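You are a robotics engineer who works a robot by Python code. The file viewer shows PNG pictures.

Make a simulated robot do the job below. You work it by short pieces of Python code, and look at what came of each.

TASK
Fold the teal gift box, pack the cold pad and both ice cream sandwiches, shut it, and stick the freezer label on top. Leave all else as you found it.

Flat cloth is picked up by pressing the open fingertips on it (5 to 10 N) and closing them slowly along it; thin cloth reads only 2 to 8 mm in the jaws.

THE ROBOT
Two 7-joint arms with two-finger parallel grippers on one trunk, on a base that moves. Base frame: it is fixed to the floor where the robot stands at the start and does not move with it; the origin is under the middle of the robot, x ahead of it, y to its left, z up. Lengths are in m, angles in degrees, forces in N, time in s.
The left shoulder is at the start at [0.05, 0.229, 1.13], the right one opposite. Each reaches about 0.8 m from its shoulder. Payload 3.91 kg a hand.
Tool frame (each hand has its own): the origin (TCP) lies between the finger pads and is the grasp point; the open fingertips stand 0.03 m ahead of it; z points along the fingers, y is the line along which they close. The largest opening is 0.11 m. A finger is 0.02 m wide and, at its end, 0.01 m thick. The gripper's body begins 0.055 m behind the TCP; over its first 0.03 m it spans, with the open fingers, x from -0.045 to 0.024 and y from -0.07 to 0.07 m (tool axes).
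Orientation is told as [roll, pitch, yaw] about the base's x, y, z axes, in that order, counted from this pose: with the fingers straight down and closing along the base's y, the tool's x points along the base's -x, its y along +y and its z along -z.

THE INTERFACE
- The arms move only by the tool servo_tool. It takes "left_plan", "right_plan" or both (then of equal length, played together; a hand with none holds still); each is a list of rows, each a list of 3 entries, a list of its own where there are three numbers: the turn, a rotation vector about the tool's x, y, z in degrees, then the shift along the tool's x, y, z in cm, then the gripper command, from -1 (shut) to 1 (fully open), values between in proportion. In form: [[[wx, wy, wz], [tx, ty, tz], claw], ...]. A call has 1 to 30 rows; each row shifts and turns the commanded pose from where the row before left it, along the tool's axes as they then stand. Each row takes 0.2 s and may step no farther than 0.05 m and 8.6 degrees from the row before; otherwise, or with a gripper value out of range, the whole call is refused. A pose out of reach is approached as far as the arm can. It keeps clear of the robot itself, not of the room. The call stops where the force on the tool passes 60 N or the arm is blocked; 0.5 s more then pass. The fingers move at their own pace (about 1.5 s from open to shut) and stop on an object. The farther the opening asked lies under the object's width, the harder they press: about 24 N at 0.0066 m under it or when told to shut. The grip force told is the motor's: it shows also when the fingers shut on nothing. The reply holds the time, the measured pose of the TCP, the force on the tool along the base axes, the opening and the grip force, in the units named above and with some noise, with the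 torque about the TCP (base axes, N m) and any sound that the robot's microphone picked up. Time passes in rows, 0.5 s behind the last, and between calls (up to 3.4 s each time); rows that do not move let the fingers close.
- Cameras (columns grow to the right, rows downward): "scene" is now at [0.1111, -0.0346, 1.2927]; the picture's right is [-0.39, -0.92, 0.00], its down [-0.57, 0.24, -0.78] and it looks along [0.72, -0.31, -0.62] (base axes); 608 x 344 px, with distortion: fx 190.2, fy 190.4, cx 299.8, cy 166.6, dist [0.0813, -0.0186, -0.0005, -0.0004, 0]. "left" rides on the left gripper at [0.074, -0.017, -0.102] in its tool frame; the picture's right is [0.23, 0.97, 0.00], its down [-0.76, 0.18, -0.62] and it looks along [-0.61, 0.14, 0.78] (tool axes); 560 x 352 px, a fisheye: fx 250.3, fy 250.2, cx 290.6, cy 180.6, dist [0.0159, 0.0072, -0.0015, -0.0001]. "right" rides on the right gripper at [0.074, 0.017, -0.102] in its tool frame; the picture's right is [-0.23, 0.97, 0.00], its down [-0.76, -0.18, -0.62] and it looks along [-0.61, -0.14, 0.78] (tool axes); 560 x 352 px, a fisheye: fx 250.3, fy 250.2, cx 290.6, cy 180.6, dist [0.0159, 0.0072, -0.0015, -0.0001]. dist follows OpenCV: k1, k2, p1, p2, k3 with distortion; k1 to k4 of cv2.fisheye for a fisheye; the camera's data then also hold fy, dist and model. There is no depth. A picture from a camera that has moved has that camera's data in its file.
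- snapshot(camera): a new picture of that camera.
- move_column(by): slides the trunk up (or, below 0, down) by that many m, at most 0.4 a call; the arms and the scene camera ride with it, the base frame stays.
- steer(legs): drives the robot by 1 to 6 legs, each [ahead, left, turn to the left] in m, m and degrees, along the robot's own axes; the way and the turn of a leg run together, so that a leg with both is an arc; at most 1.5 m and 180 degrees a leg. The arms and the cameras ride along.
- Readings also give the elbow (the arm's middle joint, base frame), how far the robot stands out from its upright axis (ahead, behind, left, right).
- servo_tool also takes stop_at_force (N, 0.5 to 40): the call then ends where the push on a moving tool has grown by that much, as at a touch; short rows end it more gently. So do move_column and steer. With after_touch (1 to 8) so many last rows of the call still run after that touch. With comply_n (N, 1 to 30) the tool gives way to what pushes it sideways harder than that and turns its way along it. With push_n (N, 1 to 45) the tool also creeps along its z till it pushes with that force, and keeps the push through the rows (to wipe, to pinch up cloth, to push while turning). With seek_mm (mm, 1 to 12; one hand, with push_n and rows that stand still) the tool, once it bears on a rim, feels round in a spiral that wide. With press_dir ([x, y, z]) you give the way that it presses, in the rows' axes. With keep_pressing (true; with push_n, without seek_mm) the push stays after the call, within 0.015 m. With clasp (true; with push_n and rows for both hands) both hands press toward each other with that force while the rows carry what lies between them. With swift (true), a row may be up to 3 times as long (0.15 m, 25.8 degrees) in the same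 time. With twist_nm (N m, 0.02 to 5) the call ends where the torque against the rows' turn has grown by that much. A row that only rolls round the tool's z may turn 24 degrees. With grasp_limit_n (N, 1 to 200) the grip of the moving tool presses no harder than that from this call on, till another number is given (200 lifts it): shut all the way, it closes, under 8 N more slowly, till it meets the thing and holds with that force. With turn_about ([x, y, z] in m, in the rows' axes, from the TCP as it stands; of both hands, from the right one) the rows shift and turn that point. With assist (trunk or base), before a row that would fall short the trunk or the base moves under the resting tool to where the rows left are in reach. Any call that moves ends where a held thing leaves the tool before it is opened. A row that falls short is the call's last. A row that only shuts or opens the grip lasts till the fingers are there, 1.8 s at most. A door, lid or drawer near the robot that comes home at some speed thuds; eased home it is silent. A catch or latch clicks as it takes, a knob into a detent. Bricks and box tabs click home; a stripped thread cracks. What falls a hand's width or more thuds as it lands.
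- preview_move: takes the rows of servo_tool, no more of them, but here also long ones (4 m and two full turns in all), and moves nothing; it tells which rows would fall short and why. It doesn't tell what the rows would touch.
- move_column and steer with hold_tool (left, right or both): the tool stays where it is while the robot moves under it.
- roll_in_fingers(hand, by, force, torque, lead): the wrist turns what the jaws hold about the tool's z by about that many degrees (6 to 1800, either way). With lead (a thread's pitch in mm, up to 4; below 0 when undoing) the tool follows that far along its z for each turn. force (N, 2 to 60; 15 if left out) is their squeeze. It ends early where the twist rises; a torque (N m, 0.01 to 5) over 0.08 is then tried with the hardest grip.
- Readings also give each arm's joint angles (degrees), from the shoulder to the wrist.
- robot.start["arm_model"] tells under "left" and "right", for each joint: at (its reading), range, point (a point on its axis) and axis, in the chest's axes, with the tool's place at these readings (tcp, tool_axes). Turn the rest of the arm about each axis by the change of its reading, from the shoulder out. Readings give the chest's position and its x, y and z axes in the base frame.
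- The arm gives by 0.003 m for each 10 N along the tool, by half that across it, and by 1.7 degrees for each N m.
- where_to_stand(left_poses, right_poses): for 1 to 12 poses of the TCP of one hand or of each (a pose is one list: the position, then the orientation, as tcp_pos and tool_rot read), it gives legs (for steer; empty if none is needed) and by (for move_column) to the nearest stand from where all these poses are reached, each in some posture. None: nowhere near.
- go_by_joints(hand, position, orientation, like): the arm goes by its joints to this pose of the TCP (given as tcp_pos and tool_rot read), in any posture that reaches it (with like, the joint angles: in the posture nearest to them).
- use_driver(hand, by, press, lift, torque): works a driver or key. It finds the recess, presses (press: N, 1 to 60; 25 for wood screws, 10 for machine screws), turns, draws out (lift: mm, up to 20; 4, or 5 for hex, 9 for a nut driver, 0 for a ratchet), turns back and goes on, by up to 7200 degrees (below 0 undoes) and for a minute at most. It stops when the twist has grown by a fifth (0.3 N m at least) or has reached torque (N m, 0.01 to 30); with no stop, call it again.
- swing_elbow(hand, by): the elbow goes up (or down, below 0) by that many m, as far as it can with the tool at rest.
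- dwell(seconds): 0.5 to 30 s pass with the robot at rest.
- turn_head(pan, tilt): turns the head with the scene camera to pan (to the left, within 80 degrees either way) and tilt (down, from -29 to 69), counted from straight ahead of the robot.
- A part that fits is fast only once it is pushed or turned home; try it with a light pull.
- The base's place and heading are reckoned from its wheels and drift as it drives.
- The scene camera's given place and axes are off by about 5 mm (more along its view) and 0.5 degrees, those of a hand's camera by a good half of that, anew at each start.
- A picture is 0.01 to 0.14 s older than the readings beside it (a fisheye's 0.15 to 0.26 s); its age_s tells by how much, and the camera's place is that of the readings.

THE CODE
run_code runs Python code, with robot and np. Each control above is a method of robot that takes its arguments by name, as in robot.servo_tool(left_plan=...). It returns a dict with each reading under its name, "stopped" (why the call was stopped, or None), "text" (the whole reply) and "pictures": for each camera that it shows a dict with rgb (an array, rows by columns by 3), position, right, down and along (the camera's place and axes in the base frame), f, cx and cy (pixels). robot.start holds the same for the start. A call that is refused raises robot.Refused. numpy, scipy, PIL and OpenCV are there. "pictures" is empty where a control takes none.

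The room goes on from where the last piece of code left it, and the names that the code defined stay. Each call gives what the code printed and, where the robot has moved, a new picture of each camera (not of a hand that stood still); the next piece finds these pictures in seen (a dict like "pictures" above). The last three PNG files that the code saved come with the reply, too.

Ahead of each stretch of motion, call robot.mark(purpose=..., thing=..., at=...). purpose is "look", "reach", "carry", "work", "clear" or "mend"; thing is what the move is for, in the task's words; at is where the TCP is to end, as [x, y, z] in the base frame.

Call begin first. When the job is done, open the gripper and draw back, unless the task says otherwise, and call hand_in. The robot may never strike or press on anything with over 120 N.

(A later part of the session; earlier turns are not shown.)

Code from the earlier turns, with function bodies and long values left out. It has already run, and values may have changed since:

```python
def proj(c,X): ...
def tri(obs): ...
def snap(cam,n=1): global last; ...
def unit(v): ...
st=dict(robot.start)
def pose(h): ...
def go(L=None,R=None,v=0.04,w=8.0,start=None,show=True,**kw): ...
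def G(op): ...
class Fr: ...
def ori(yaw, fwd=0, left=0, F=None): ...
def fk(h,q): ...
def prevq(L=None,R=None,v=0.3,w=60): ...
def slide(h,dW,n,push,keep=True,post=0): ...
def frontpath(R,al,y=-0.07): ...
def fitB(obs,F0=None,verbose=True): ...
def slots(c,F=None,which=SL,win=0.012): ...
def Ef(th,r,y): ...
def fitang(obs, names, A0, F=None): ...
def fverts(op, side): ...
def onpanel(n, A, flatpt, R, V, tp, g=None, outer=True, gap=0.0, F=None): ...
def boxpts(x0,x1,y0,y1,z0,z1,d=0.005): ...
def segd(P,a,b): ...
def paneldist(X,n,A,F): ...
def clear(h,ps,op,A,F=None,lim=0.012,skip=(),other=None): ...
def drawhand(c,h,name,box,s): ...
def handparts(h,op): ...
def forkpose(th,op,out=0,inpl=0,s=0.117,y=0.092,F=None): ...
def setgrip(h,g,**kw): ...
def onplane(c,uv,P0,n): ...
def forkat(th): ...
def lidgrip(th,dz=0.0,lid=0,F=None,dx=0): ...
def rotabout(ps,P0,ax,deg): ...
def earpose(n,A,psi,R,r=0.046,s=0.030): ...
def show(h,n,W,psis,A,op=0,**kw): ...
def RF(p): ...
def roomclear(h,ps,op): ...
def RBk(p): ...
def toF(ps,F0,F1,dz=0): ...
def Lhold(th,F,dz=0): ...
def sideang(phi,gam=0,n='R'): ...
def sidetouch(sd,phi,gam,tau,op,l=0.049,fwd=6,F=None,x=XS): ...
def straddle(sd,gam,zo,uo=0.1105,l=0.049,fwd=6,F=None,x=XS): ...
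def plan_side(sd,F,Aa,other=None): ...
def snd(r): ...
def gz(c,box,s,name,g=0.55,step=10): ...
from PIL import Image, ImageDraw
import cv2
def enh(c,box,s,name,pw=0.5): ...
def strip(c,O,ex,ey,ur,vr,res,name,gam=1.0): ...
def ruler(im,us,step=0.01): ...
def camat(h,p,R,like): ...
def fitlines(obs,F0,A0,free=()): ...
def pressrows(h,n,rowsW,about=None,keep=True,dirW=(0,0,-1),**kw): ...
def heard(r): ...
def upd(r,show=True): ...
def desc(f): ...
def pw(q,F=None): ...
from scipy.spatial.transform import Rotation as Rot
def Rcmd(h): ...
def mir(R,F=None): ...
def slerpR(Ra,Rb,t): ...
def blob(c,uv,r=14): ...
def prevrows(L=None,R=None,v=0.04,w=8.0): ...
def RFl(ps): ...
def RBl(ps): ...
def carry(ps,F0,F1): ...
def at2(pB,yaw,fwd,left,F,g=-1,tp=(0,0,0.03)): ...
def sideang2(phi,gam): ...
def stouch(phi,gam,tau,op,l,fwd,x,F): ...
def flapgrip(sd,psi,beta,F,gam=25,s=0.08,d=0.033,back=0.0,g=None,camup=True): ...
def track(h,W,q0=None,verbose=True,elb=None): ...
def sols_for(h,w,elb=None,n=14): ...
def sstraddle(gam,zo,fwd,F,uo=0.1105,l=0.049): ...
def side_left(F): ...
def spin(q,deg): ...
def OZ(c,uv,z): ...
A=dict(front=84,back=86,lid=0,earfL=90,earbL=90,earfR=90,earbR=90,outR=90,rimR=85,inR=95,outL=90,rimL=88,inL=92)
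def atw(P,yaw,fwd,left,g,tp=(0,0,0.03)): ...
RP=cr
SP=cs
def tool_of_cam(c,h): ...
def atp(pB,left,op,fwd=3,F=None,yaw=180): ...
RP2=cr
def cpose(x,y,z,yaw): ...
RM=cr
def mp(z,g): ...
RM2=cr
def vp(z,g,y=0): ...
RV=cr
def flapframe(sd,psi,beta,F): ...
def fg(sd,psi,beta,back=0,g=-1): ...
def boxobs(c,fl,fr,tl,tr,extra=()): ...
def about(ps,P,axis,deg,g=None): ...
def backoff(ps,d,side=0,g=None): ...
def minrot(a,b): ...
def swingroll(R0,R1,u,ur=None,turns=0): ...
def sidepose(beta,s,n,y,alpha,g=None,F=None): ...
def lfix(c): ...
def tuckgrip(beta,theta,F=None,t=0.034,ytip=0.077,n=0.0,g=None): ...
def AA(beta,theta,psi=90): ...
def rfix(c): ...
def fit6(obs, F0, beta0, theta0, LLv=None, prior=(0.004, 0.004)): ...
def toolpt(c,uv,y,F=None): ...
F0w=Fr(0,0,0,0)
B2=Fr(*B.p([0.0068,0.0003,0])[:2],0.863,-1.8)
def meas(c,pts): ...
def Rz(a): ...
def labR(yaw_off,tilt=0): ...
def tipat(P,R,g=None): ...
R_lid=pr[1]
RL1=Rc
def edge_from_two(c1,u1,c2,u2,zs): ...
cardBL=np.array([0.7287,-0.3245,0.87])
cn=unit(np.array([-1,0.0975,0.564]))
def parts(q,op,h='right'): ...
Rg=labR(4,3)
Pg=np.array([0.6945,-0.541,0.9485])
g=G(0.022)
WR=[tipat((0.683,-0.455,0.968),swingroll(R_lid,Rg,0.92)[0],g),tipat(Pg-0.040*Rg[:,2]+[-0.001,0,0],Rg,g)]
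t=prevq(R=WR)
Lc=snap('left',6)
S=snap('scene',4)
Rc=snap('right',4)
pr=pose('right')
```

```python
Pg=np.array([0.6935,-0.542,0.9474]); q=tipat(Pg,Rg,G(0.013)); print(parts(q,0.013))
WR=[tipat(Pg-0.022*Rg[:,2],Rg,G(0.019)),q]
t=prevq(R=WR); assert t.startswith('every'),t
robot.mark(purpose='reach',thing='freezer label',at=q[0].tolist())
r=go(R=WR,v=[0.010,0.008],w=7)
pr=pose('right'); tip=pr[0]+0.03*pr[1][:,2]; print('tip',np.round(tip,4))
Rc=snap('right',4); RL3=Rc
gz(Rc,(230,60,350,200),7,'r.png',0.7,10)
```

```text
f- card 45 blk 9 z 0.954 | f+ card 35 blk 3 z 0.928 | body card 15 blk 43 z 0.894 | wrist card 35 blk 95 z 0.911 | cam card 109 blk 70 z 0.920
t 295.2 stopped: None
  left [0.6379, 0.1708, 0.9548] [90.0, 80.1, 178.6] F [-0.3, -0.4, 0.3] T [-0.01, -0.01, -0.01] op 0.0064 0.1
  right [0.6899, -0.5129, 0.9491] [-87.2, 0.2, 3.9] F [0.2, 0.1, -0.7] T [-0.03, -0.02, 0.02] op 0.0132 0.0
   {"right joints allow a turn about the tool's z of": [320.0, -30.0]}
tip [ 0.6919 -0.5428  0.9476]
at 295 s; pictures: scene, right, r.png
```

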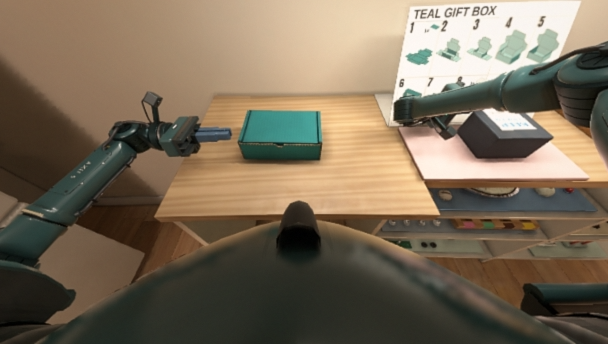

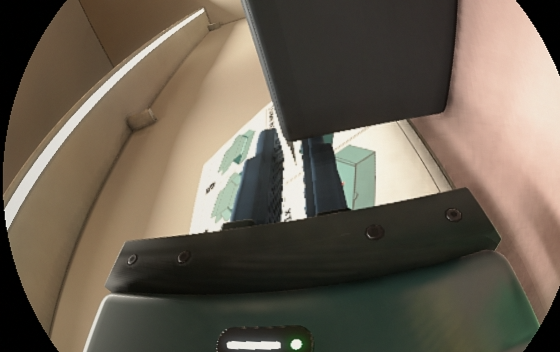

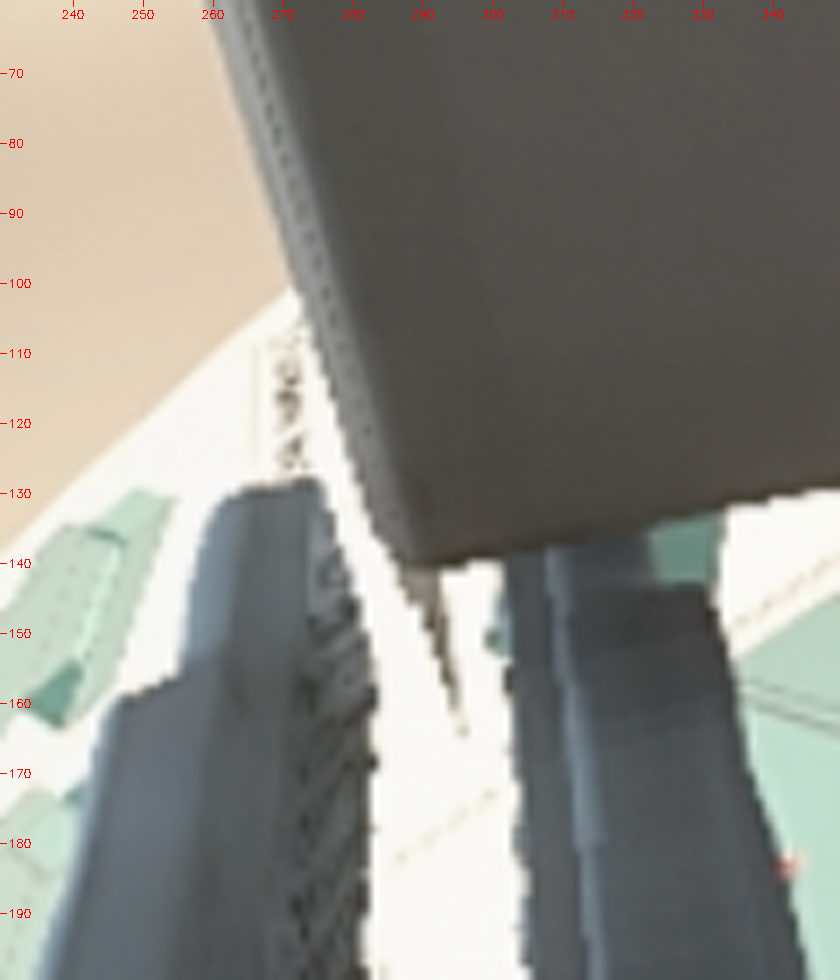

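```python
pr=pose('right'); p0=pr[0]+[0.001,0,0]
robot.mark(purpose='work',thing='freezer label',at=(p0+[-0.003,0,0.016]).tolist())
r=go(R=[(p0,pr[1],G(0.006)),(None,None,-1),(None,None,-1)],v=0.01,w=7)
pg=pose('right'); tipG=pg[0]+0.03*pg[1][:,2]; ly=Rz(-5.3)@[0,1.,0]; lx=Rz(-5.3)@[1.,0,0]
def peel(h,back,roll):
    q=about(pg,tipG,-ly,roll,-1); return (q[0]+np.array([0,0,h])-back*lx,q[1],-1)
q=peel(0.016,0.002,7); print(parts(q,0), np.round(q[1][:,0],2))
r=go(R=[q],v=0.003,w=2,stop_at_force=6)
Rc=snap('right',4); S=snap('scene',4)
gz(Rc,(200,0,400,200),5,'r.png',0.7,10)
gz(S,(420,70,570,170),7,'s.png',0.9,10)
```

```text
t 296.0 stopped: None
  left [0.6379, 0.1707, 0.9546] [90.1, 80.1, 178.6] F [0.4, 0.5, -0.1] T [-0.01, 0.0, 0.01] op 0.0064 0.1
  right [0.6915, -0.5126, 0.9493] [-87.2, 0.2, 3.9] F [0.3, 0.0, 0.5] T [-0.05, 0.02, 0.11] op 0.0 23.8
   {"right joints allow a turn about the tool's z of": [320.0, -30.0]}
f- card 52 blk 16 z 0.963 | f+ card 47 blk 3 z 0.949 | body card 21 blk 43 z 0.906 | wrist card 43 blk 96 z 0.922 | cam card 113 blk 70 z 0.922 [-0.99 -0.07 -0.12]
t 297.7 stopped: None
  left [0.6379, 0.1707, 0.9546] [90.1, 80.1, 178.6] F [0.1, -1.2, 0.4] T [0.01, 0.0, 0.02] op 0.0064 0.1
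  right [0.6913, -0.5123, 0.9646] [-88.3, -6.8, 4.0] F [-0.8, 0.2, 0.1] T [0.03, 0.0, 0.02] op 0.0 24.2
   {"right joints allow a turn about the tool's z of": [310.0, -40.0]}
at 298 s; pictures: scene, right, r.png, s.png
```

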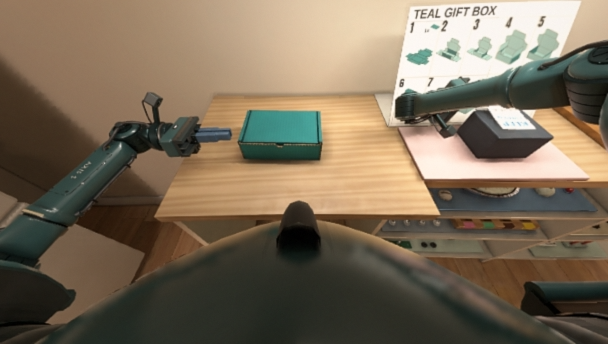

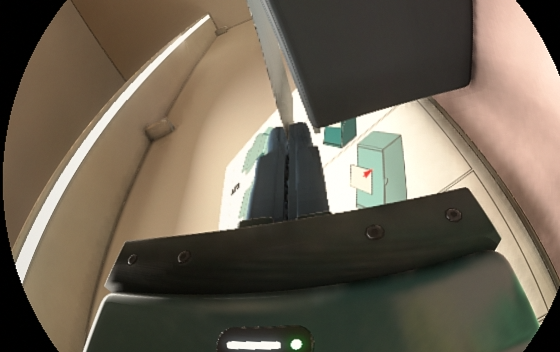

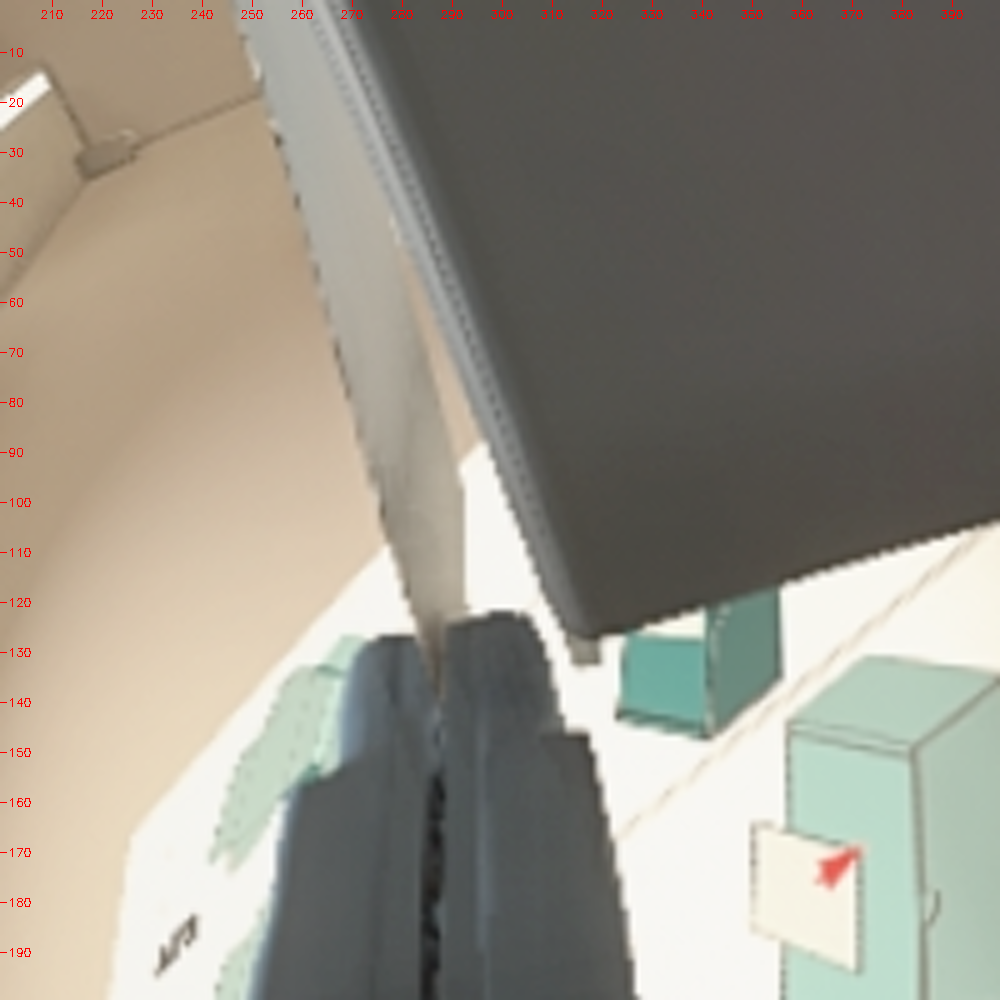

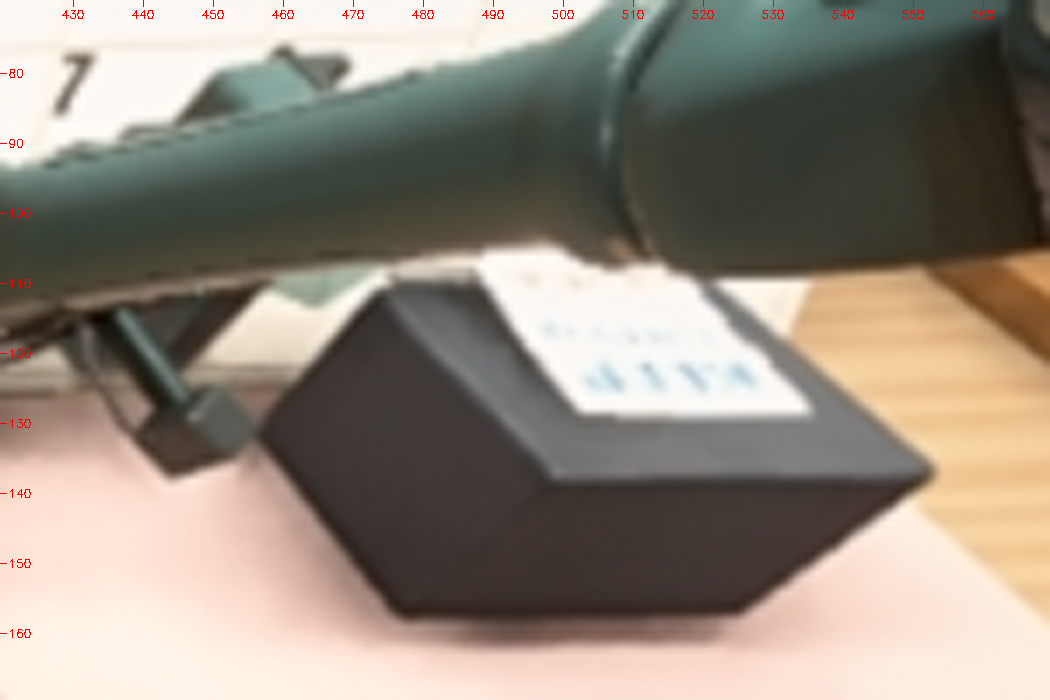

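```python
q1=peel(0.034,0.004,9); q2=peel(0.052,0.014,6); q2=(q2[0]+0.022*ly,q2[1],-1)
for q in (q1,q2): print(parts(q,0))
t=prevq(R=[q1,q2]); assert t.startswith('every'),t
robot.mark(purpose='carry',thing='freezer label',at=[0.63,-0.06,0.95])
r=go(R=[q1,q2],v=[0.006,0.012],w=3)
Rc=snap('right',4); S=snap('scene',4); Lc=snap('left',4); RL4=Rc
gz(Rc,(200,0,400,200),5,'r.png',0.7,10)
gz(S,(420,50,570,170),7,'s.png',0.9,10)
gz(Lc,(230,0,350,80),9,'l.png',0.8,10)
```

```text
f- card 63 blk 34 z 0.980 | f+ card 57 blk 19 z 0.966 | body card 31 blk 44 z 0.923 | wrist card 53 blk 97 z 0.939 | cam card 122 blk 71 z 0.936
f- card 80 blk 52 z 0.999 | f+ card 75 blk 41 z 0.985 | body card 50 blk 67 z 0.943 | wrist card 71 blk 123 z 0.959 | cam card 142 blk 96 z 0.960
t 299.4 stopped: None
  left [0.6379, 0.1708, 0.9546] [90.1, 80.2, 178.9] F [0.3, -0.2, 0.5] T [0.01, 0.02, 0.01] op 0.0064 0.0
  right [0.6775, -0.4898, 0.9997] [-88.2, -6.1, 4.1] F [0.0, 0.4, -0.7] T [0.05, 0.06, -0.02] op 0.0 23.6
   {"right joints allow a turn about the tool's z of": [320.0, -40.0]}
at 299 s; pictures: scene, right, r.png, s.png, l.png
```

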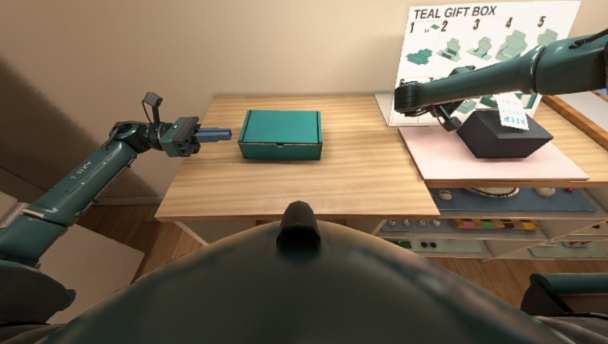

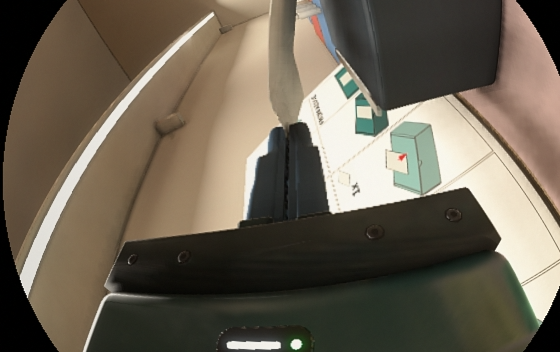

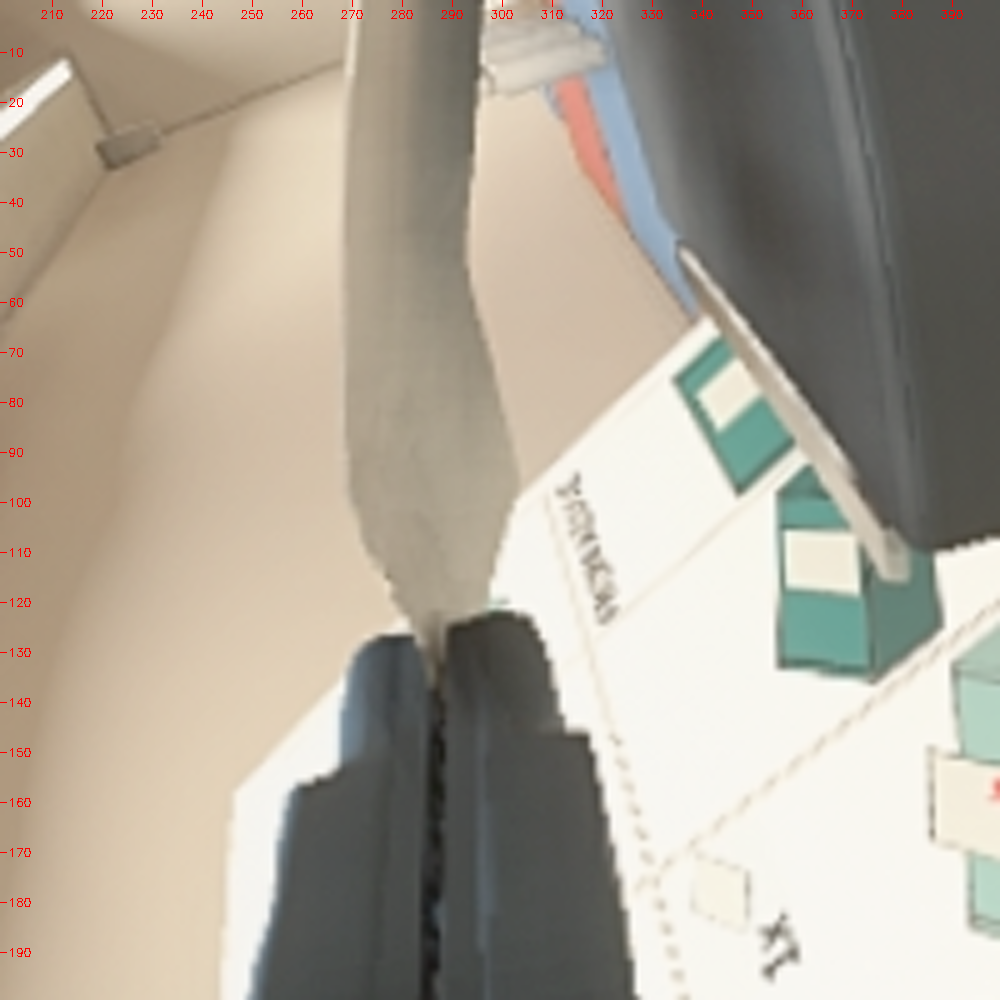

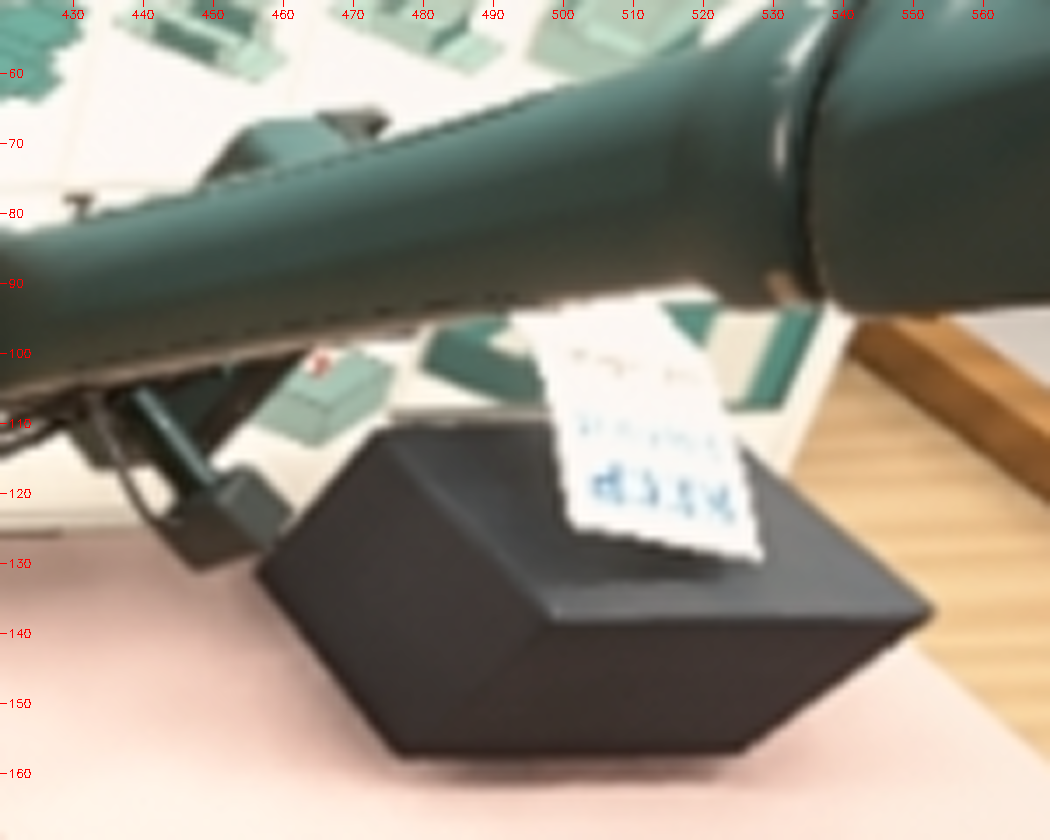

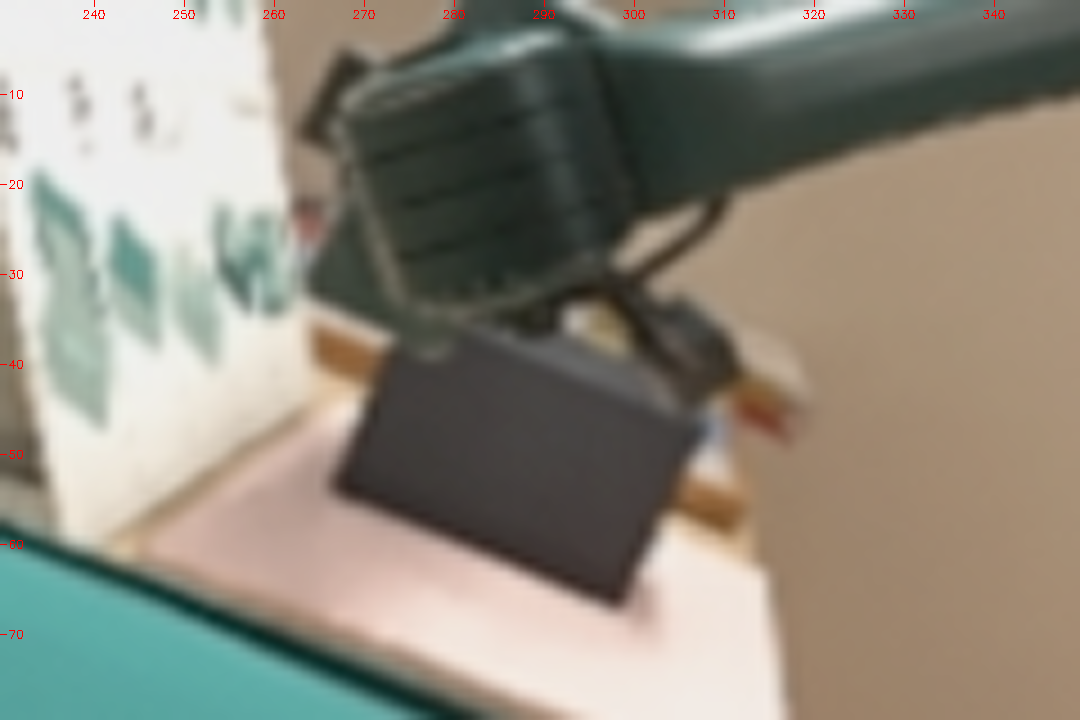

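```python
gz(Lc,(105,35,320,180),5,'l.png',0.6,10)
obs=[(Lc,(117.7,99),'base',(0.067,0.1095,0.069),None),(Lc,(257,154.5),'base',(0.066,0.1095,0.069),(-0.066,0.1095,0.069)),(Lc,(119,166),'base',(0.067,0.1095,-0.003),None),(Lc,(186,199),'base',(0.066,0.1095,-0.003),(-0.066,0.1095,-0.003)),
     (Lc,(215,52.5),'base',(0.067,-0.1095,0.069),None),(Lc,(298,85.5),'base',(-0.066,-0.1095,0.069),None)]
F1,_,res=fitlines(obs,B2,A); print('left',F1.o,F1.yaw,res)
F2,_,res=fitlines(boxobs(S,(243.7,158.2),(319.3,159.3),(237.7,142.5),(321.2,144)),B2,A); print('scene',F2.o,F2.yaw,res)
pr=pose('right'); print(st['right_joint angles'])
def Rhead(psi,pitch,roll=0):
    z=np.array([np.cos(np.radians(psi))*np.cos(np.radians(pitch)),np.sin(np.radians(psi))*np.cos(np.radians(pitch)),-np.sin(np.radians(pitch))])
    x=unit(np.cross(z,[0,0,1.])); R=np.c_[x,np.cross(z,x),z]
    return R@Rot.from_euler('z',roll,degrees=True).as_matrix()
print(np.round(Rhead(-86,2,6)-pr[1],2))
def carrypath(pts):
    return [tipat(P,Rhead(psi,pi_,ro),-1) for P,psi,pi_,ro in pts]
pts=[((0.665,-0.465,1.055),-78,8,3),((0.665,-0.385,1.075),-52,20,0),((0.680,-0.300,1.075),-22,30,0),((0.690,-0.210,1.065),8,32,0),((0.680,-0.125,1.050),38,26,0),((0.660,-0.058,1.030),68,13,0),((0.640,-0.012,1.000),93,0,0)]
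WR=carrypath(pts)
for q in WR: print(np.round(q[0]-0.19*q[1][:,2],3),'label-card',round(min(((q[0]+q[1]@p_)-cardBL)@cn if (q[0]+q[1]@p_)[1]<-0.30 else 9 for p_ in [(0.11,0.03,0.1),(0.0,0.02,0.095),(0.11,0.0,0.03)])*1000))
track('right',WR); print(prevq(R=WR))
```

```text
left [0.686  0.0143 0.863 ] -6.72403132944144 [ 1.  -0.1  1.2  1.9  0.5  2.9 -2.6 -0.8 -0.8 -1.1  3.8 -0.6 -1.2  4.8]
scene [0.6881 0.0166 0.863 ] -5.761147671368285 [ 0.   0.8  0.2 -0.3 -1.1 -0.1  0.  -0.4 -0.1  0.3  0.6  0.1]
[103.9, 32.5, -139.9, 79.2, -139.3, 107.8, -133.4]
[[-0.   -0.   -0.01]
 [ 0.01  0.   -0.  ]
 [ 0.   -0.   -0.  ]]
[ 0.62  -0.252  1.086] label-card 103
[ 0.538 -0.222  1.15 ] label-card 98
[ 0.503 -0.229  1.185] label-card 82
[ 0.505 -0.236  1.182] label-card 49
[ 0.524 -0.247  1.146] label-card 9000
[ 0.58  -0.257  1.079] label-card 9000
[ 0.652 -0.232  1.   ] label-card 9000
   [ 116.   36. -137.   97. -136.  111. -139.] err 0.0000 0.0 margin 4 elbow [ 0.41 -0.41  1.23]
   [ 127.   44. -132.  118. -136.   98. -151.] err 0.0000 0.0 margin 15 elbow [ 0.37 -0.44  1.26]
   [ 132.   51. -128.  125. -133.   74. -170.] err 0.0000 0.0 margin 2 elbow [ 0.34 -0.47  1.26]
   [ 145.   41. -146.  125. -137.   37. -172.] err 0.0000 0.0 margin 0 elbow [ 0.32 -0.43  1.32]
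   [ 134.   46. -140.  121. -163.   13. -172.] err 0.0000 0.0 margin 0 elbow [ 0.35 -0.45  1.28]
   [ 122.   41. -132.  107. -164.  -17. -172.] err 0.0241 16.8 margin 0 elbow [ 0.39 -0.43  1.25]
   [  99.   32. -117.   82. -164.  -53. -172.] err 0.0401 28.5 margin 0 elbow [ 0.45 -0.39  1.17]
right hand would fall short: row 6, 7 (row 6: joint 5, 7 at its end (1 is at the shoulder); short by 0.057 m and 29.0 degrees; another posture of the arm reaches the last pose; with assist the robot looks for a place from which the rows are in reach)
at 299 s; pictures: scene, l.png
```

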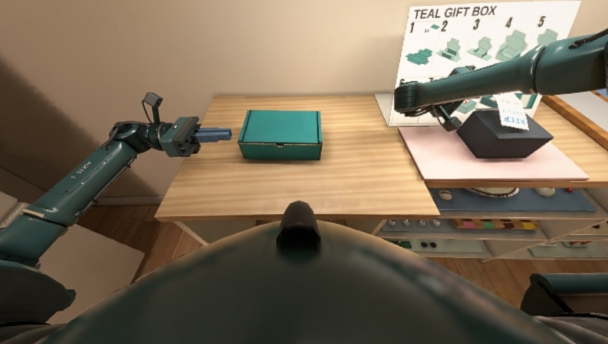

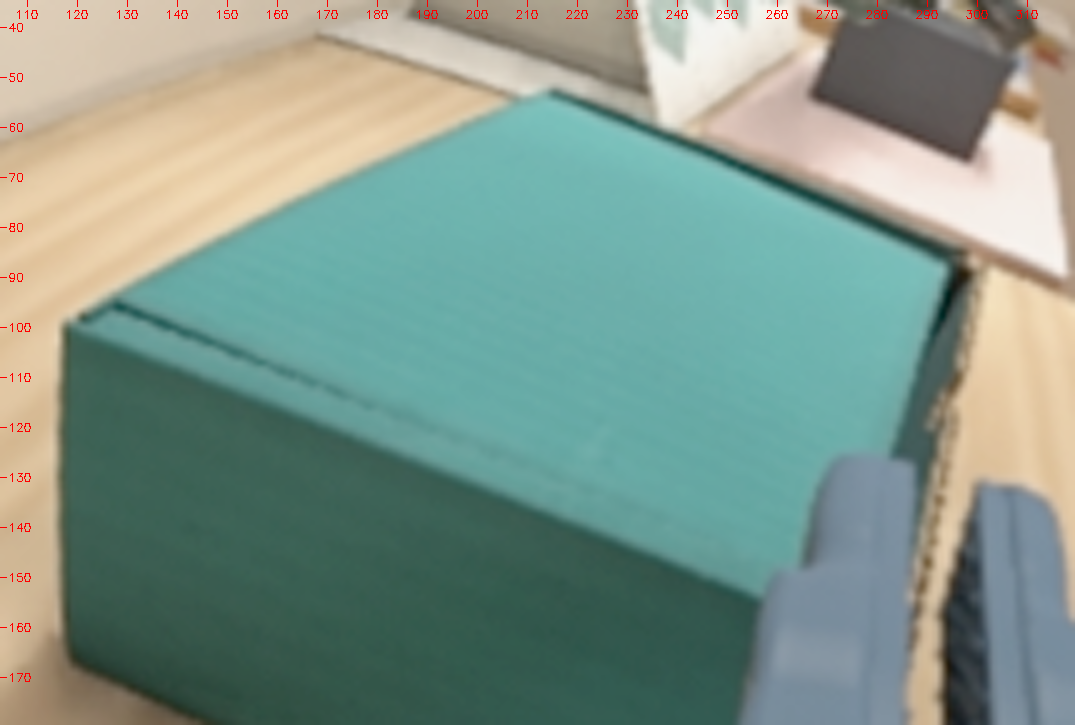

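```python
qf=tipat((0.636,-0.010,0.955),Rhead(93,0,0),-1)
for s in sols_for('right',qf[:2],n=24): print(np.round(s[0]),np.round(s[3],2))
qf_=tipat((0.640,-0.012,1.000),Rhead(93,0,0),-1)
for pm in (90,70,55):
    print('--- mid pitch',pm)
    R0=pr[1]; R1=qf_[1]
    # mid pose: fingers down (leaning forward), camera and label toward +y
    Rm=ori(270,90-pm,0,F0w)
    Rs=[slerpR(R0,Rm,u) for u in (0.08,0.3,0.55,0.8,1.0)]+[slerpR(Rm,R1,u) for u in (0.25,0.5,0.75,1.0)]
    Ps=[(0.668,-0.47,1.05),(0.655,-0.40,1.06),(0.645,-0.33,1.05),(0.635,-0.27,1.04),(0.625,-0.22,1.04),(0.62,-0.16,1.04),(0.62,-0.10,1.04),(0.628,-0.05,1.03),(0.640,-0.012,1.000)]
    WR=[tipat(P,R,-1) for P,R in zip(Ps,Rs)]
    for q in WR: print('   x',np.round(q[1][:,0],2),'y',np.round(q[1][:,1],2),'z',np.round(q[1][:,2],2))
    track('right',WR); print(prevq(R=WR))
```

```text
[  91.   30. -127.   81.   34.   58.  -43.] [ 0.46 -0.39  1.13]
[ 101.   20. -147.   81. -125.  -68.  126.] [ 0.47 -0.34  1.17]
[ 101.   20. -146.   81.   55.   67.  -54.] [ 0.47 -0.34  1.17]
[ 65.  36. -85.  81.  -9.  53. -16.] [ 0.42 -0.41  1.03]
[  42.   26.  -45.   81.  132.  -64. -172.] [ 0.38 -0.37  0.93]
[ 61.  35. -78.  81. 164. -53. 169.] [ 0.41 -0.41  1.01]
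[  94.   28. -131.   81. -141.  -60.  134.] [ 0.46 -0.38  1.14]
[  77.   35. -103.   81.   10.   53.  -28.] [ 0.43 -0.41  1.07]
--- mid pitch 90
   x [-0.98  0.04 -0.19] y [ 0.2   0.13 -0.97] z [-0.01 -0.99 -0.13]
   x [-0.86  0.37 -0.35] y [ 0.47  0.3  -0.83] z [-0.2  -0.88 -0.43]
   x [-0.6   0.71 -0.38] y [ 0.76  0.34 -0.56] z [-0.27 -0.62 -0.74]
   x [-0.26  0.94 -0.22] y [ 0.95  0.21 -0.24] z [-0.18 -0.27 -0.94]
   x [0. 1. 0.] y [ 1. -0.  0.] z [ 0.  0. -1.]
   x [0.32 0.92 0.24] y [ 0.91 -0.24 -0.34] z [-0.25  0.32 -0.91]
   x [0.65 0.69 0.32] y [ 0.67 -0.32 -0.67] z [-0.36  0.65 -0.67]
   x [0.9  0.37 0.24] y [ 0.34 -0.24 -0.91] z [-0.28  0.9  -0.34]
   x [1.   0.05 0.  ] y [ 0. -0. -1.] z [-0.05  1.   -0.  ]
   [ 111.   29. -136.   83. -128.  115. -131.] err 0.0000 0.0 margin 0 elbow [ 0.44 -0.38  1.22]
   [ 118.   20. -135.   75.  -99.  115. -114.] err 0.0000 0.0 margin 0 elbow [ 0.45 -0.34  1.26]
   [ 118.   21. -124.   71.  -81.  114.  -92.] err 0.0000 0.0 margin 1 elbow [ 0.45 -0.34  1.26]
   [ 120.   29. -117.   79.  -69.  103.  -67.] err 0.0000 0.0 margin 12 elbow [ 0.43 -0.38  1.26]
   [ 122.   38. -112.   92.  -65.   88.  -46.] err 0.0000 0.0 margin 27 elbow [ 0.4  -0.42  1.26]
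   [ 114.   34. -108.   79.  -46.   90.  -36.] err 0.0000 0.0 margin 25 elbow [ 0.43 -0.4   1.24]
   [ 105.   33. -105.   74.  -28.   84.  -24.] err 0.0000 0.0 margin 31 elbow [ 0.44 -0.4   1.2 ]
   [  94.   36. -101.   77.  -13.   69.  -16.] err 0.0000 0.0 margin 46 elbow [ 0.44 -0.41  1.15]
   [ 77.  38. -95.  84.   3.  51. -18.] err 0.0000 0.0 margin 52 elbow [ 0.43 -0.42  1.07]
every row is in reach
--- mid pitch 70
   x [-0.98  0.03 -0.21] y [ 0.21  0.15 -0.97] z [ 0.01 -0.99 -0.15]
   x [-0.84  0.34 -0.42] y [ 0.53  0.36 -0.77] z [-0.11 -0.87 -0.48]
   x [-0.56  0.69 -0.45] y [ 0.82  0.42 -0.39] z [-0.08 -0.59 -0.8 ]
   x [-0.23  0.93 -0.27] y [0.97 0.25 0.05] z [ 0.11 -0.25 -0.96]
   x [-0.  1.  0.] y [ 0.94 -0.    0.34] z [ 0.34  0.   -0.94]
   x [0.3  0.91 0.29] y [ 0.95 -0.29 -0.07] z [ 0.02  0.3  -0.95]
   x [0.63 0.67 0.4 ] y [ 0.75 -0.4  -0.53] z [-0.19  0.63 -0.75]
   x [0.89 0.35 0.29] y [ 0.4  -0.29 -0.87] z [-0.22  0.89 -0.4 ]
   x [ 1.    0.05 -0.  ] y [-0. -0. -1.] z [-0.05  1.   -0.  ]
   [ 111.   31. -134.   84. -129.  115. -130.] err 0.0000 0.0 margin 0 elbow [ 0.44 -0.39  1.22]
   [ 117.   26. -128.   81. -104.  115. -110.] err 0.0000 0.0 margin 0 elbow [ 0.44 -0.37  1.25]
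   [ 118.   30. -116.   84.  -89.  110.  -84.] err 0.0000 0.0 margin 5 elbow [ 0.43 -0.38  1.26]
   [ 119.   40. -108.   96.  -83.   96.  -57.] err 0.0000 0.0 margin 19 elbow [ 0.4  -0.43  1.25]
   [ 118.   49. -103.  111.  -87.   80.  -32.] err 0.0000 0.0 margin 33 elbow [ 0.37 -0.46  1.23]
   [111.  42. -98.  95. -63.  81. -25.] err 0.0000 0.0 margin 34 elbow [ 0.4  -0.43  1.22]
   [101.  39. -94.  85. -44.  77. -15.] err 0.0000 0.0 margin 38 elbow [ 0.43 -0.42  1.18]
   [ 88.  38. -89.  82. -27.  66.  -9.] err 0.0000 0.0 margin 49 elbow [ 0.43 -0.42  1.12]
   [ 69.  37. -83.  84. -10.  51.  -9.] err 0.0000 0.0 margin 60 elbow [ 0.42 -0.42  1.04]
every row is in reach
--- mid pitch 55
   x [-0.97  0.02 -0.23] y [ 0.23  0.16 -0.96] z [ 0.02 -0.99 -0.16]
   x [-0.83  0.31 -0.47] y [ 0.56  0.41 -0.72] z [-0.03 -0.86 -0.52]
   x [-0.53  0.67 -0.51] y [ 0.84  0.48 -0.25] z [ 0.08 -0.57 -0.82]
   x [-0.21  0.93 -0.3 ] y [0.92 0.29 0.26] z [ 0.33 -0.23 -0.92]
   x [0. 1. 0.] y [ 0.82 -0.    0.57] z [ 0.57  0.   -0.82]
   x [0.28 0.9  0.33] y [ 0.94 -0.33  0.13] z [ 0.22  0.28 -0.94]
   x [0.61 0.65 0.46] y [ 0.79 -0.46 -0.41] z [-0.06  0.61 -0.79]
   x [0.89 0.32 0.33] y [ 0.43 -0.33 -0.84] z [-0.16  0.89 -0.43]
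   x [1.   0.05 0.  ] y [-0.  0. -1.] z [-0.05  1.    0.  ]
   [ 111.   32. -133.   85. -130.  115. -130.] err 0.0000 0.0 margin 0 elbow [ 0.43 -0.4   1.22]
   [ 116.   31. -123.   86. -109.  115. -108.] err 0.0000 0.0 margin 0 elbow [ 0.43 -0.39  1.25]
   [ 117.   37. -110.   93.  -96.  108.  -80.] err 0.0000 0.0 margin 7 elbow [ 0.41 -0.41  1.25]
   [ 116.   48. -102.  109.  -95.   92.  -50.] err 0.0000 0.0 margin 23 elbow [ 0.38 -0.46  1.23]
   [ 112.   55.  -97.  124. -105.   77.  -23.] err 0.0000 0.0 margin 20 elbow [ 0.35 -0.48  1.2 ]
   [107.  47. -90. 107. -77.  78. -16.] err 0.0000 0.0 margin 37 elbow [ 0.39 -0.45  1.2 ]
   [ 97.  42. -85.  93. -56.  74.  -8.] err 0.0000 0.0 margin 41 elbow [ 0.42 -0.44  1.16]
   [ 83.  40. -80.  86. -37.  65.  -3.] err 0.0000 0.0 margin 50 elbow [ 0.42 -0.43  1.1 ]
   [ 63.  36. -73.  84. -19.  53.  -3.] err 0.0000 0.0 margin 59 elbow [ 0.41 -0.41  1.02]
every row is in reach
at 299 s; pictures: scene
```

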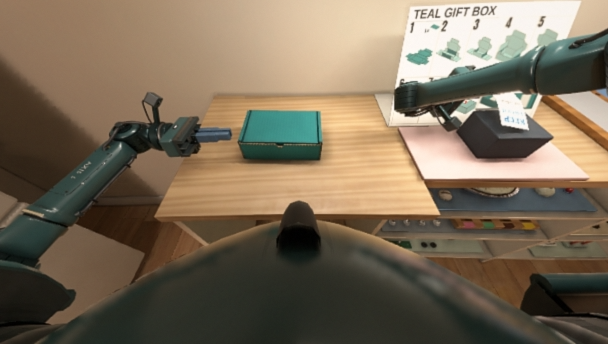

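```python
eu=unit(np.cross([0,0,1.],cn)); 
if eu[1]>0: eu=-eu
ev=np.cross(cn,eu); 
if ev[2]<0: ev=-ev
def rect(c,u0,u1,v0,v1,res=0.0003):
    U,V=np.meshgrid(np.arange(u0,u1,res),np.arange(v1,v0,-res))
    P=cardBL+U.reshape(-1,1)*eu+V.reshape(-1,1)*ev
    uv=proj(c,P).astype(np.float32).reshape(U.shape+(2,))
    return cv2.remap(c['rgb'],uv[...,0],uv[...,1],cv2.INTER_CUBIC)
ims=[rect(c,0.16,0.45,0.0,0.17) for c in (RM,RM2,RV,RP2)]
Image.fromarray(np.vstack([np.hstack(ims[:2]),np.hstack(ims[2:])])).resize((1450,850)).save('a.png')
ims=[rect(c,0.16,0.45,0.0,0.17) for c in (RL1,RL4,SP,RP)]
Image.fromarray(np.vstack([np.hstack(ims[:2]),np.hstack(ims[2:])])).resize((1450,850)).save('b.png')
```

```text
at 299 s; pictures: a.png, b.png
```

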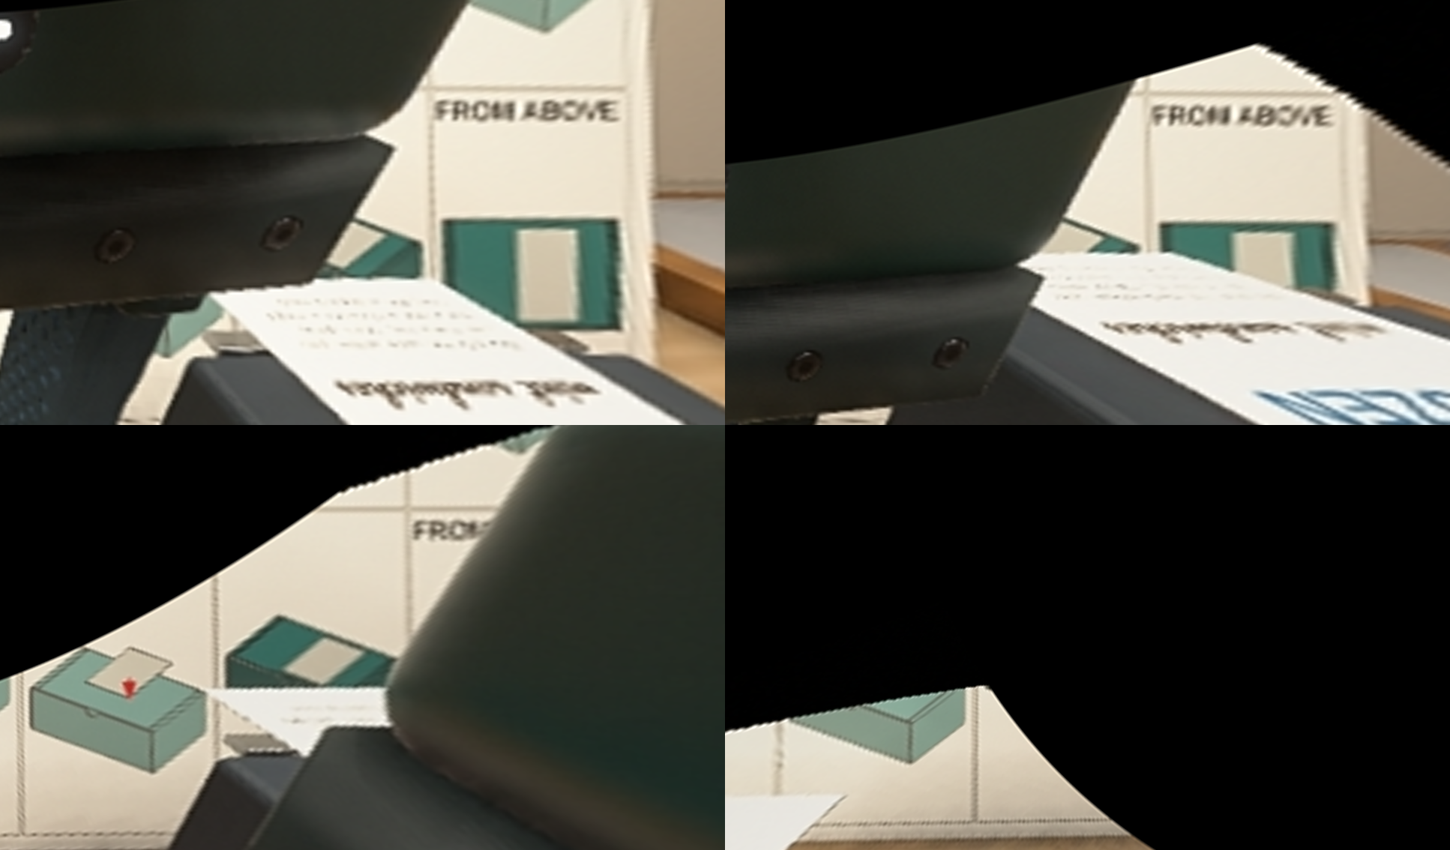

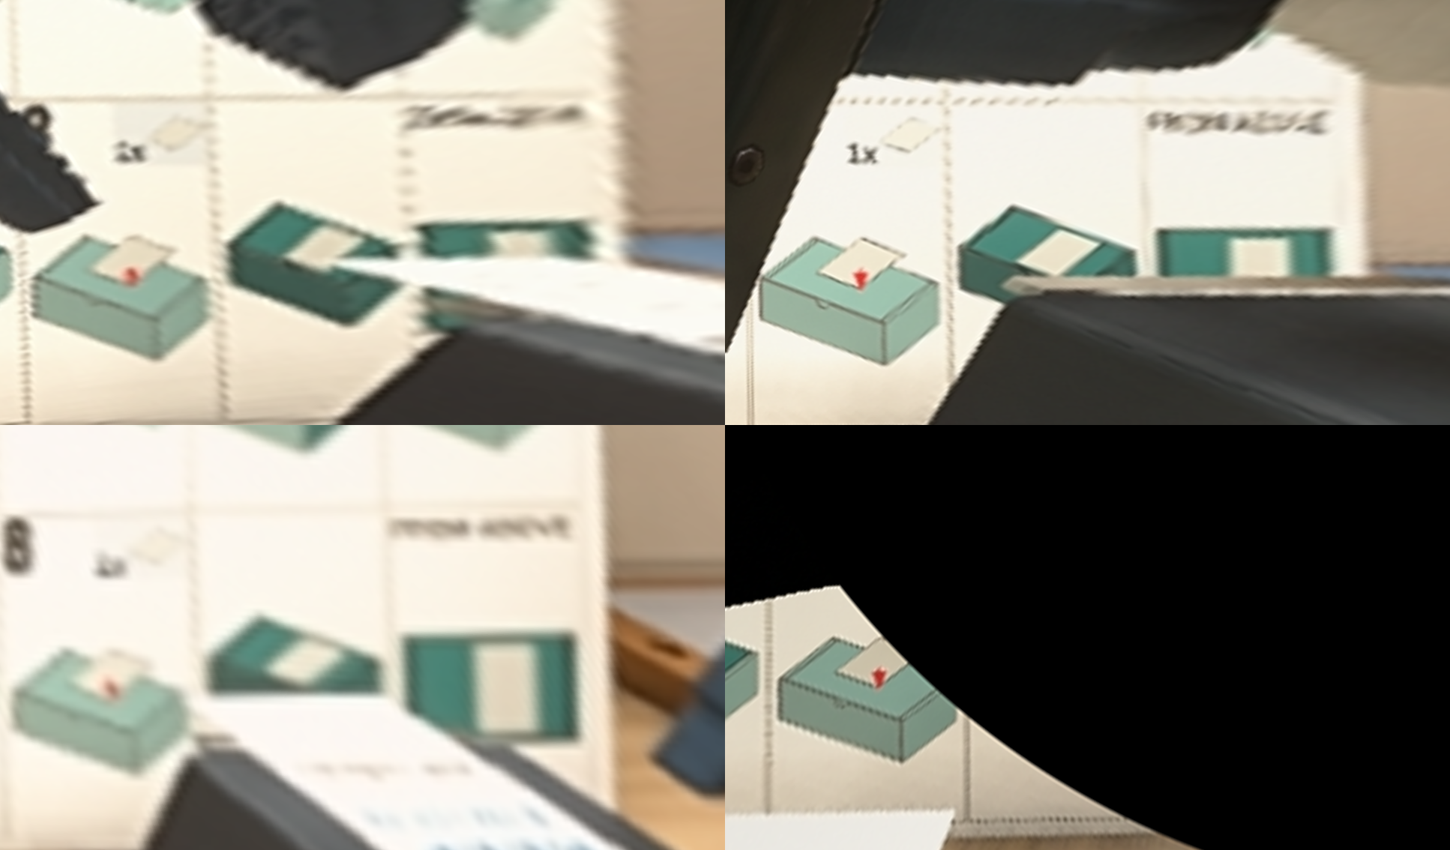

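```python
B3=Fr(0.687,0.0135,0.863,-6.3)
A3=AA(90,88,90); A3['back']=90; A3['lid']=90
pr=pose('right'); pl=pose('left')
Rf_=Rhead(93,-2,-7); Pf=B3.p((-0.047,-0.042,0.132))
Rm=ori(270,0,0,F0w)
Rs=[slerpR(pr[1],Rm,u) for u in (0.08,0.3,0.55,0.8,1.0)]+[slerpR(Rm,Rf_,u) for u in (0.25,0.5,0.75,1.0)]
Ps=[(0.675,-0.470,1.045),(0.668,-0.41,1.06),(0.655,-0.345,1.06),(0.642,-0.285,1.055),(0.630,-0.23,1.05),(0.622,-0.17,1.05),(0.620,-0.115,1.045),(0.626,-0.062,1.025),Pf]
WR=[tipat(P,R,-1) for P,R in zip(Ps,Rs)]
qh=at2((0.040,0.055,0.135),90,8,-32,B3,-1); tl0=pl[0]+0.03*pl[1][:,2]; tl1=qh[0]+0.03*qh[1][:,2]
us=[0,0,0,0,0,0.2,0.47,0.75,1.0]
WL=[None if u==0 else tipat(tl0+(tl1-tl0)*u+[0,0,0.02*np.sin(np.pi*u)],slerpR(pl[1],qh[1],u),-1) for u in us]
lab=np.array([(a,d*(a/0.11)**2,z) for a in np.linspace(0,0.112,6) for z in (0.013,0.05,0.095) for d in (0,0.04)])
from scipy.spatial import cKDTree
for qr,ql in zip(WR,WL):
    ql=ql or pl; X=qr[0]+lab@qr[1].T; Y=ql[0]+np.vstack(list(handparts('left',0).values()))@ql[1].T
    print('label zmin %.3f to left hand %.0f'%(X[:,2].min(),cKDTree(Y).query(X)[0].min()*1000),clear('right',qr,0,A3,F=B3,lim=0.03,other=(ql,0)),clear('left',ql,0,A3,F=B3,lim=0.03))
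track('right',WR); track('left',[q for q in WL if q is not None])
print(prevq(L=WL,R=WR))
```

```text
label zmin 0.975 to left hand 588 [] ['f-/front 22', 'f-/lid 27', 'f-/earfL 21', 'f-/dustL 27', 'f-/outL 17', 'f-/rimL 17', 'f-/inL 25', 'f+/front 21', 'f+/lid 28', 'f+/earfL 22', 'f+/dustL 29', 'f+/outL 18', 'f+/rimL 17', 'f+/inL 25']
label zmin 0.958 to left hand 485 [] ['f-/front 22', 'f-/lid 27', 'f-/earfL 21', 'f-/dustL 27', 'f-/outL 17', 'f-/rimL 17', 'f-/inL 25', 'f+/front 21', 'f+/lid 28', 'f+/earfL 22', 'f+/dustL 29', 'f+/outL 18', 'f+/rimL 17', 'f+/inL 25']
label zmin 0.947 to left hand 384 [] ['f-/front 22', 'f-/lid 27', 'f-/earfL 21', 'f-/dustL 27', 'f-/outL 17', 'f-/rimL 17', 'f-/inL 25', 'f+/front 21', 'f+/lid 28', 'f+/earfL 22', 'f+/dustL 29', 'f+/outL 18', 'f+/rimL 17', 'f+/inL 25']
label zmin 0.959 to left hand 316 [] ['f-/front 22', 'f-/lid 27', 'f-/earfL 21', 'f-/dustL 27', 'f-/outL 17', 'f-/rimL 17', 'f-/inL 25', 'f+/front 21', 'f+/lid 28', 'f+/earfL 22', 'f+/dustL 29', 'f+/outL 18', 'f+/rimL 17', 'f+/inL 25']
label zmin 0.985 to left hand 260 [] ['f-/front 22', 'f-/lid 27', 'f-/earfL 21', 'f-/dustL 27', 'f-/outL 17', 'f-/rimL 17', 'f-/inL 25', 'f+/front 21', 'f+/lid 28', 'f+/earfL 22', 'f+/dustL 29', 'f+/outL 18', 'f+/rimL 17', 'f+/inL 25']
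label zmin 0.991 to left hand 173 [] []
label zmin 1.002 to left hand 104 [] []
label zmin 1.004 to left hand 46 [] []
label zmin 0.967 to left hand 11 ['body/lid 23', 'body/earfR 17', 'body/earbR 28', 'body/dustR 22', 'body/outR 11', 'body/rimR 11', 'body/inR 19'] []
   [ 109.   29. -134.   80. -129.  115. -132.] err 0.0000 0.0 margin 0 elbow [ 0.45 -0.38  1.21]
   [ 115.   21. -133.   70. -102.  115. -117.] err 0.0000 0.0 margin 0 elbow [ 0.45 -0.34  1.25]
   [ 117.   22. -124.   67.  -84.  115.  -96.] err 0.0000 0.0 margin 0 elbow [ 0.45 -0.34  1.26]
   [ 120.   30. -116.   75.  -70.  105.  -70.] err 0.0000 0.0 margin 10 elbow [ 0.42 -0.38  1.27]
   [ 122.   38. -111.   90.  -65.   90.  -48.] err 0.0000 0.0 margin 25 elbow [ 0.4  -0.42  1.26]
   [ 114.   35. -107.   78.  -46.   91.  -38.] err 0.0000 0.0 margin 24 elbow [ 0.42 -0.41  1.24]
   [ 105.   36. -104.   75.  -29.   84.  -28.] err 0.0000 0.0 margin 31 elbow [ 0.43 -0.41  1.2 ]
   [  92.   38. -100.   79.  -13.   69.  -23.] err 0.0000 0.0 margin 46 elbow [ 0.43 -0.42  1.14]
   [ 75.  39. -94.  84.   3.  53. -27.] err 0.0000 0.0 margin 53 elbow [ 0.42 -0.42  1.07]
   [ 37.  48. -31.  89. -49.  71. -68.] err 0.0000 0.0 margin 44 elbow [0.39 0.45 0.97]
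   [ 52.  46. -39.  88. -64.  75. -58.] err 0.0000 0.0 margin 40 elbow [0.43 0.43 1.01]
   [ 66.  39. -47.  84. -78.  82. -53.] err 0.0000 0.0 margin 33 elbow [0.47 0.4  1.04]
   [ 75.  32. -55.  78. -89.  87. -52.] err 0.0000 0.0 margin 28 elbow [0.5  0.36 1.07]
every row is in reach
at 299 s; pictures: scene
```

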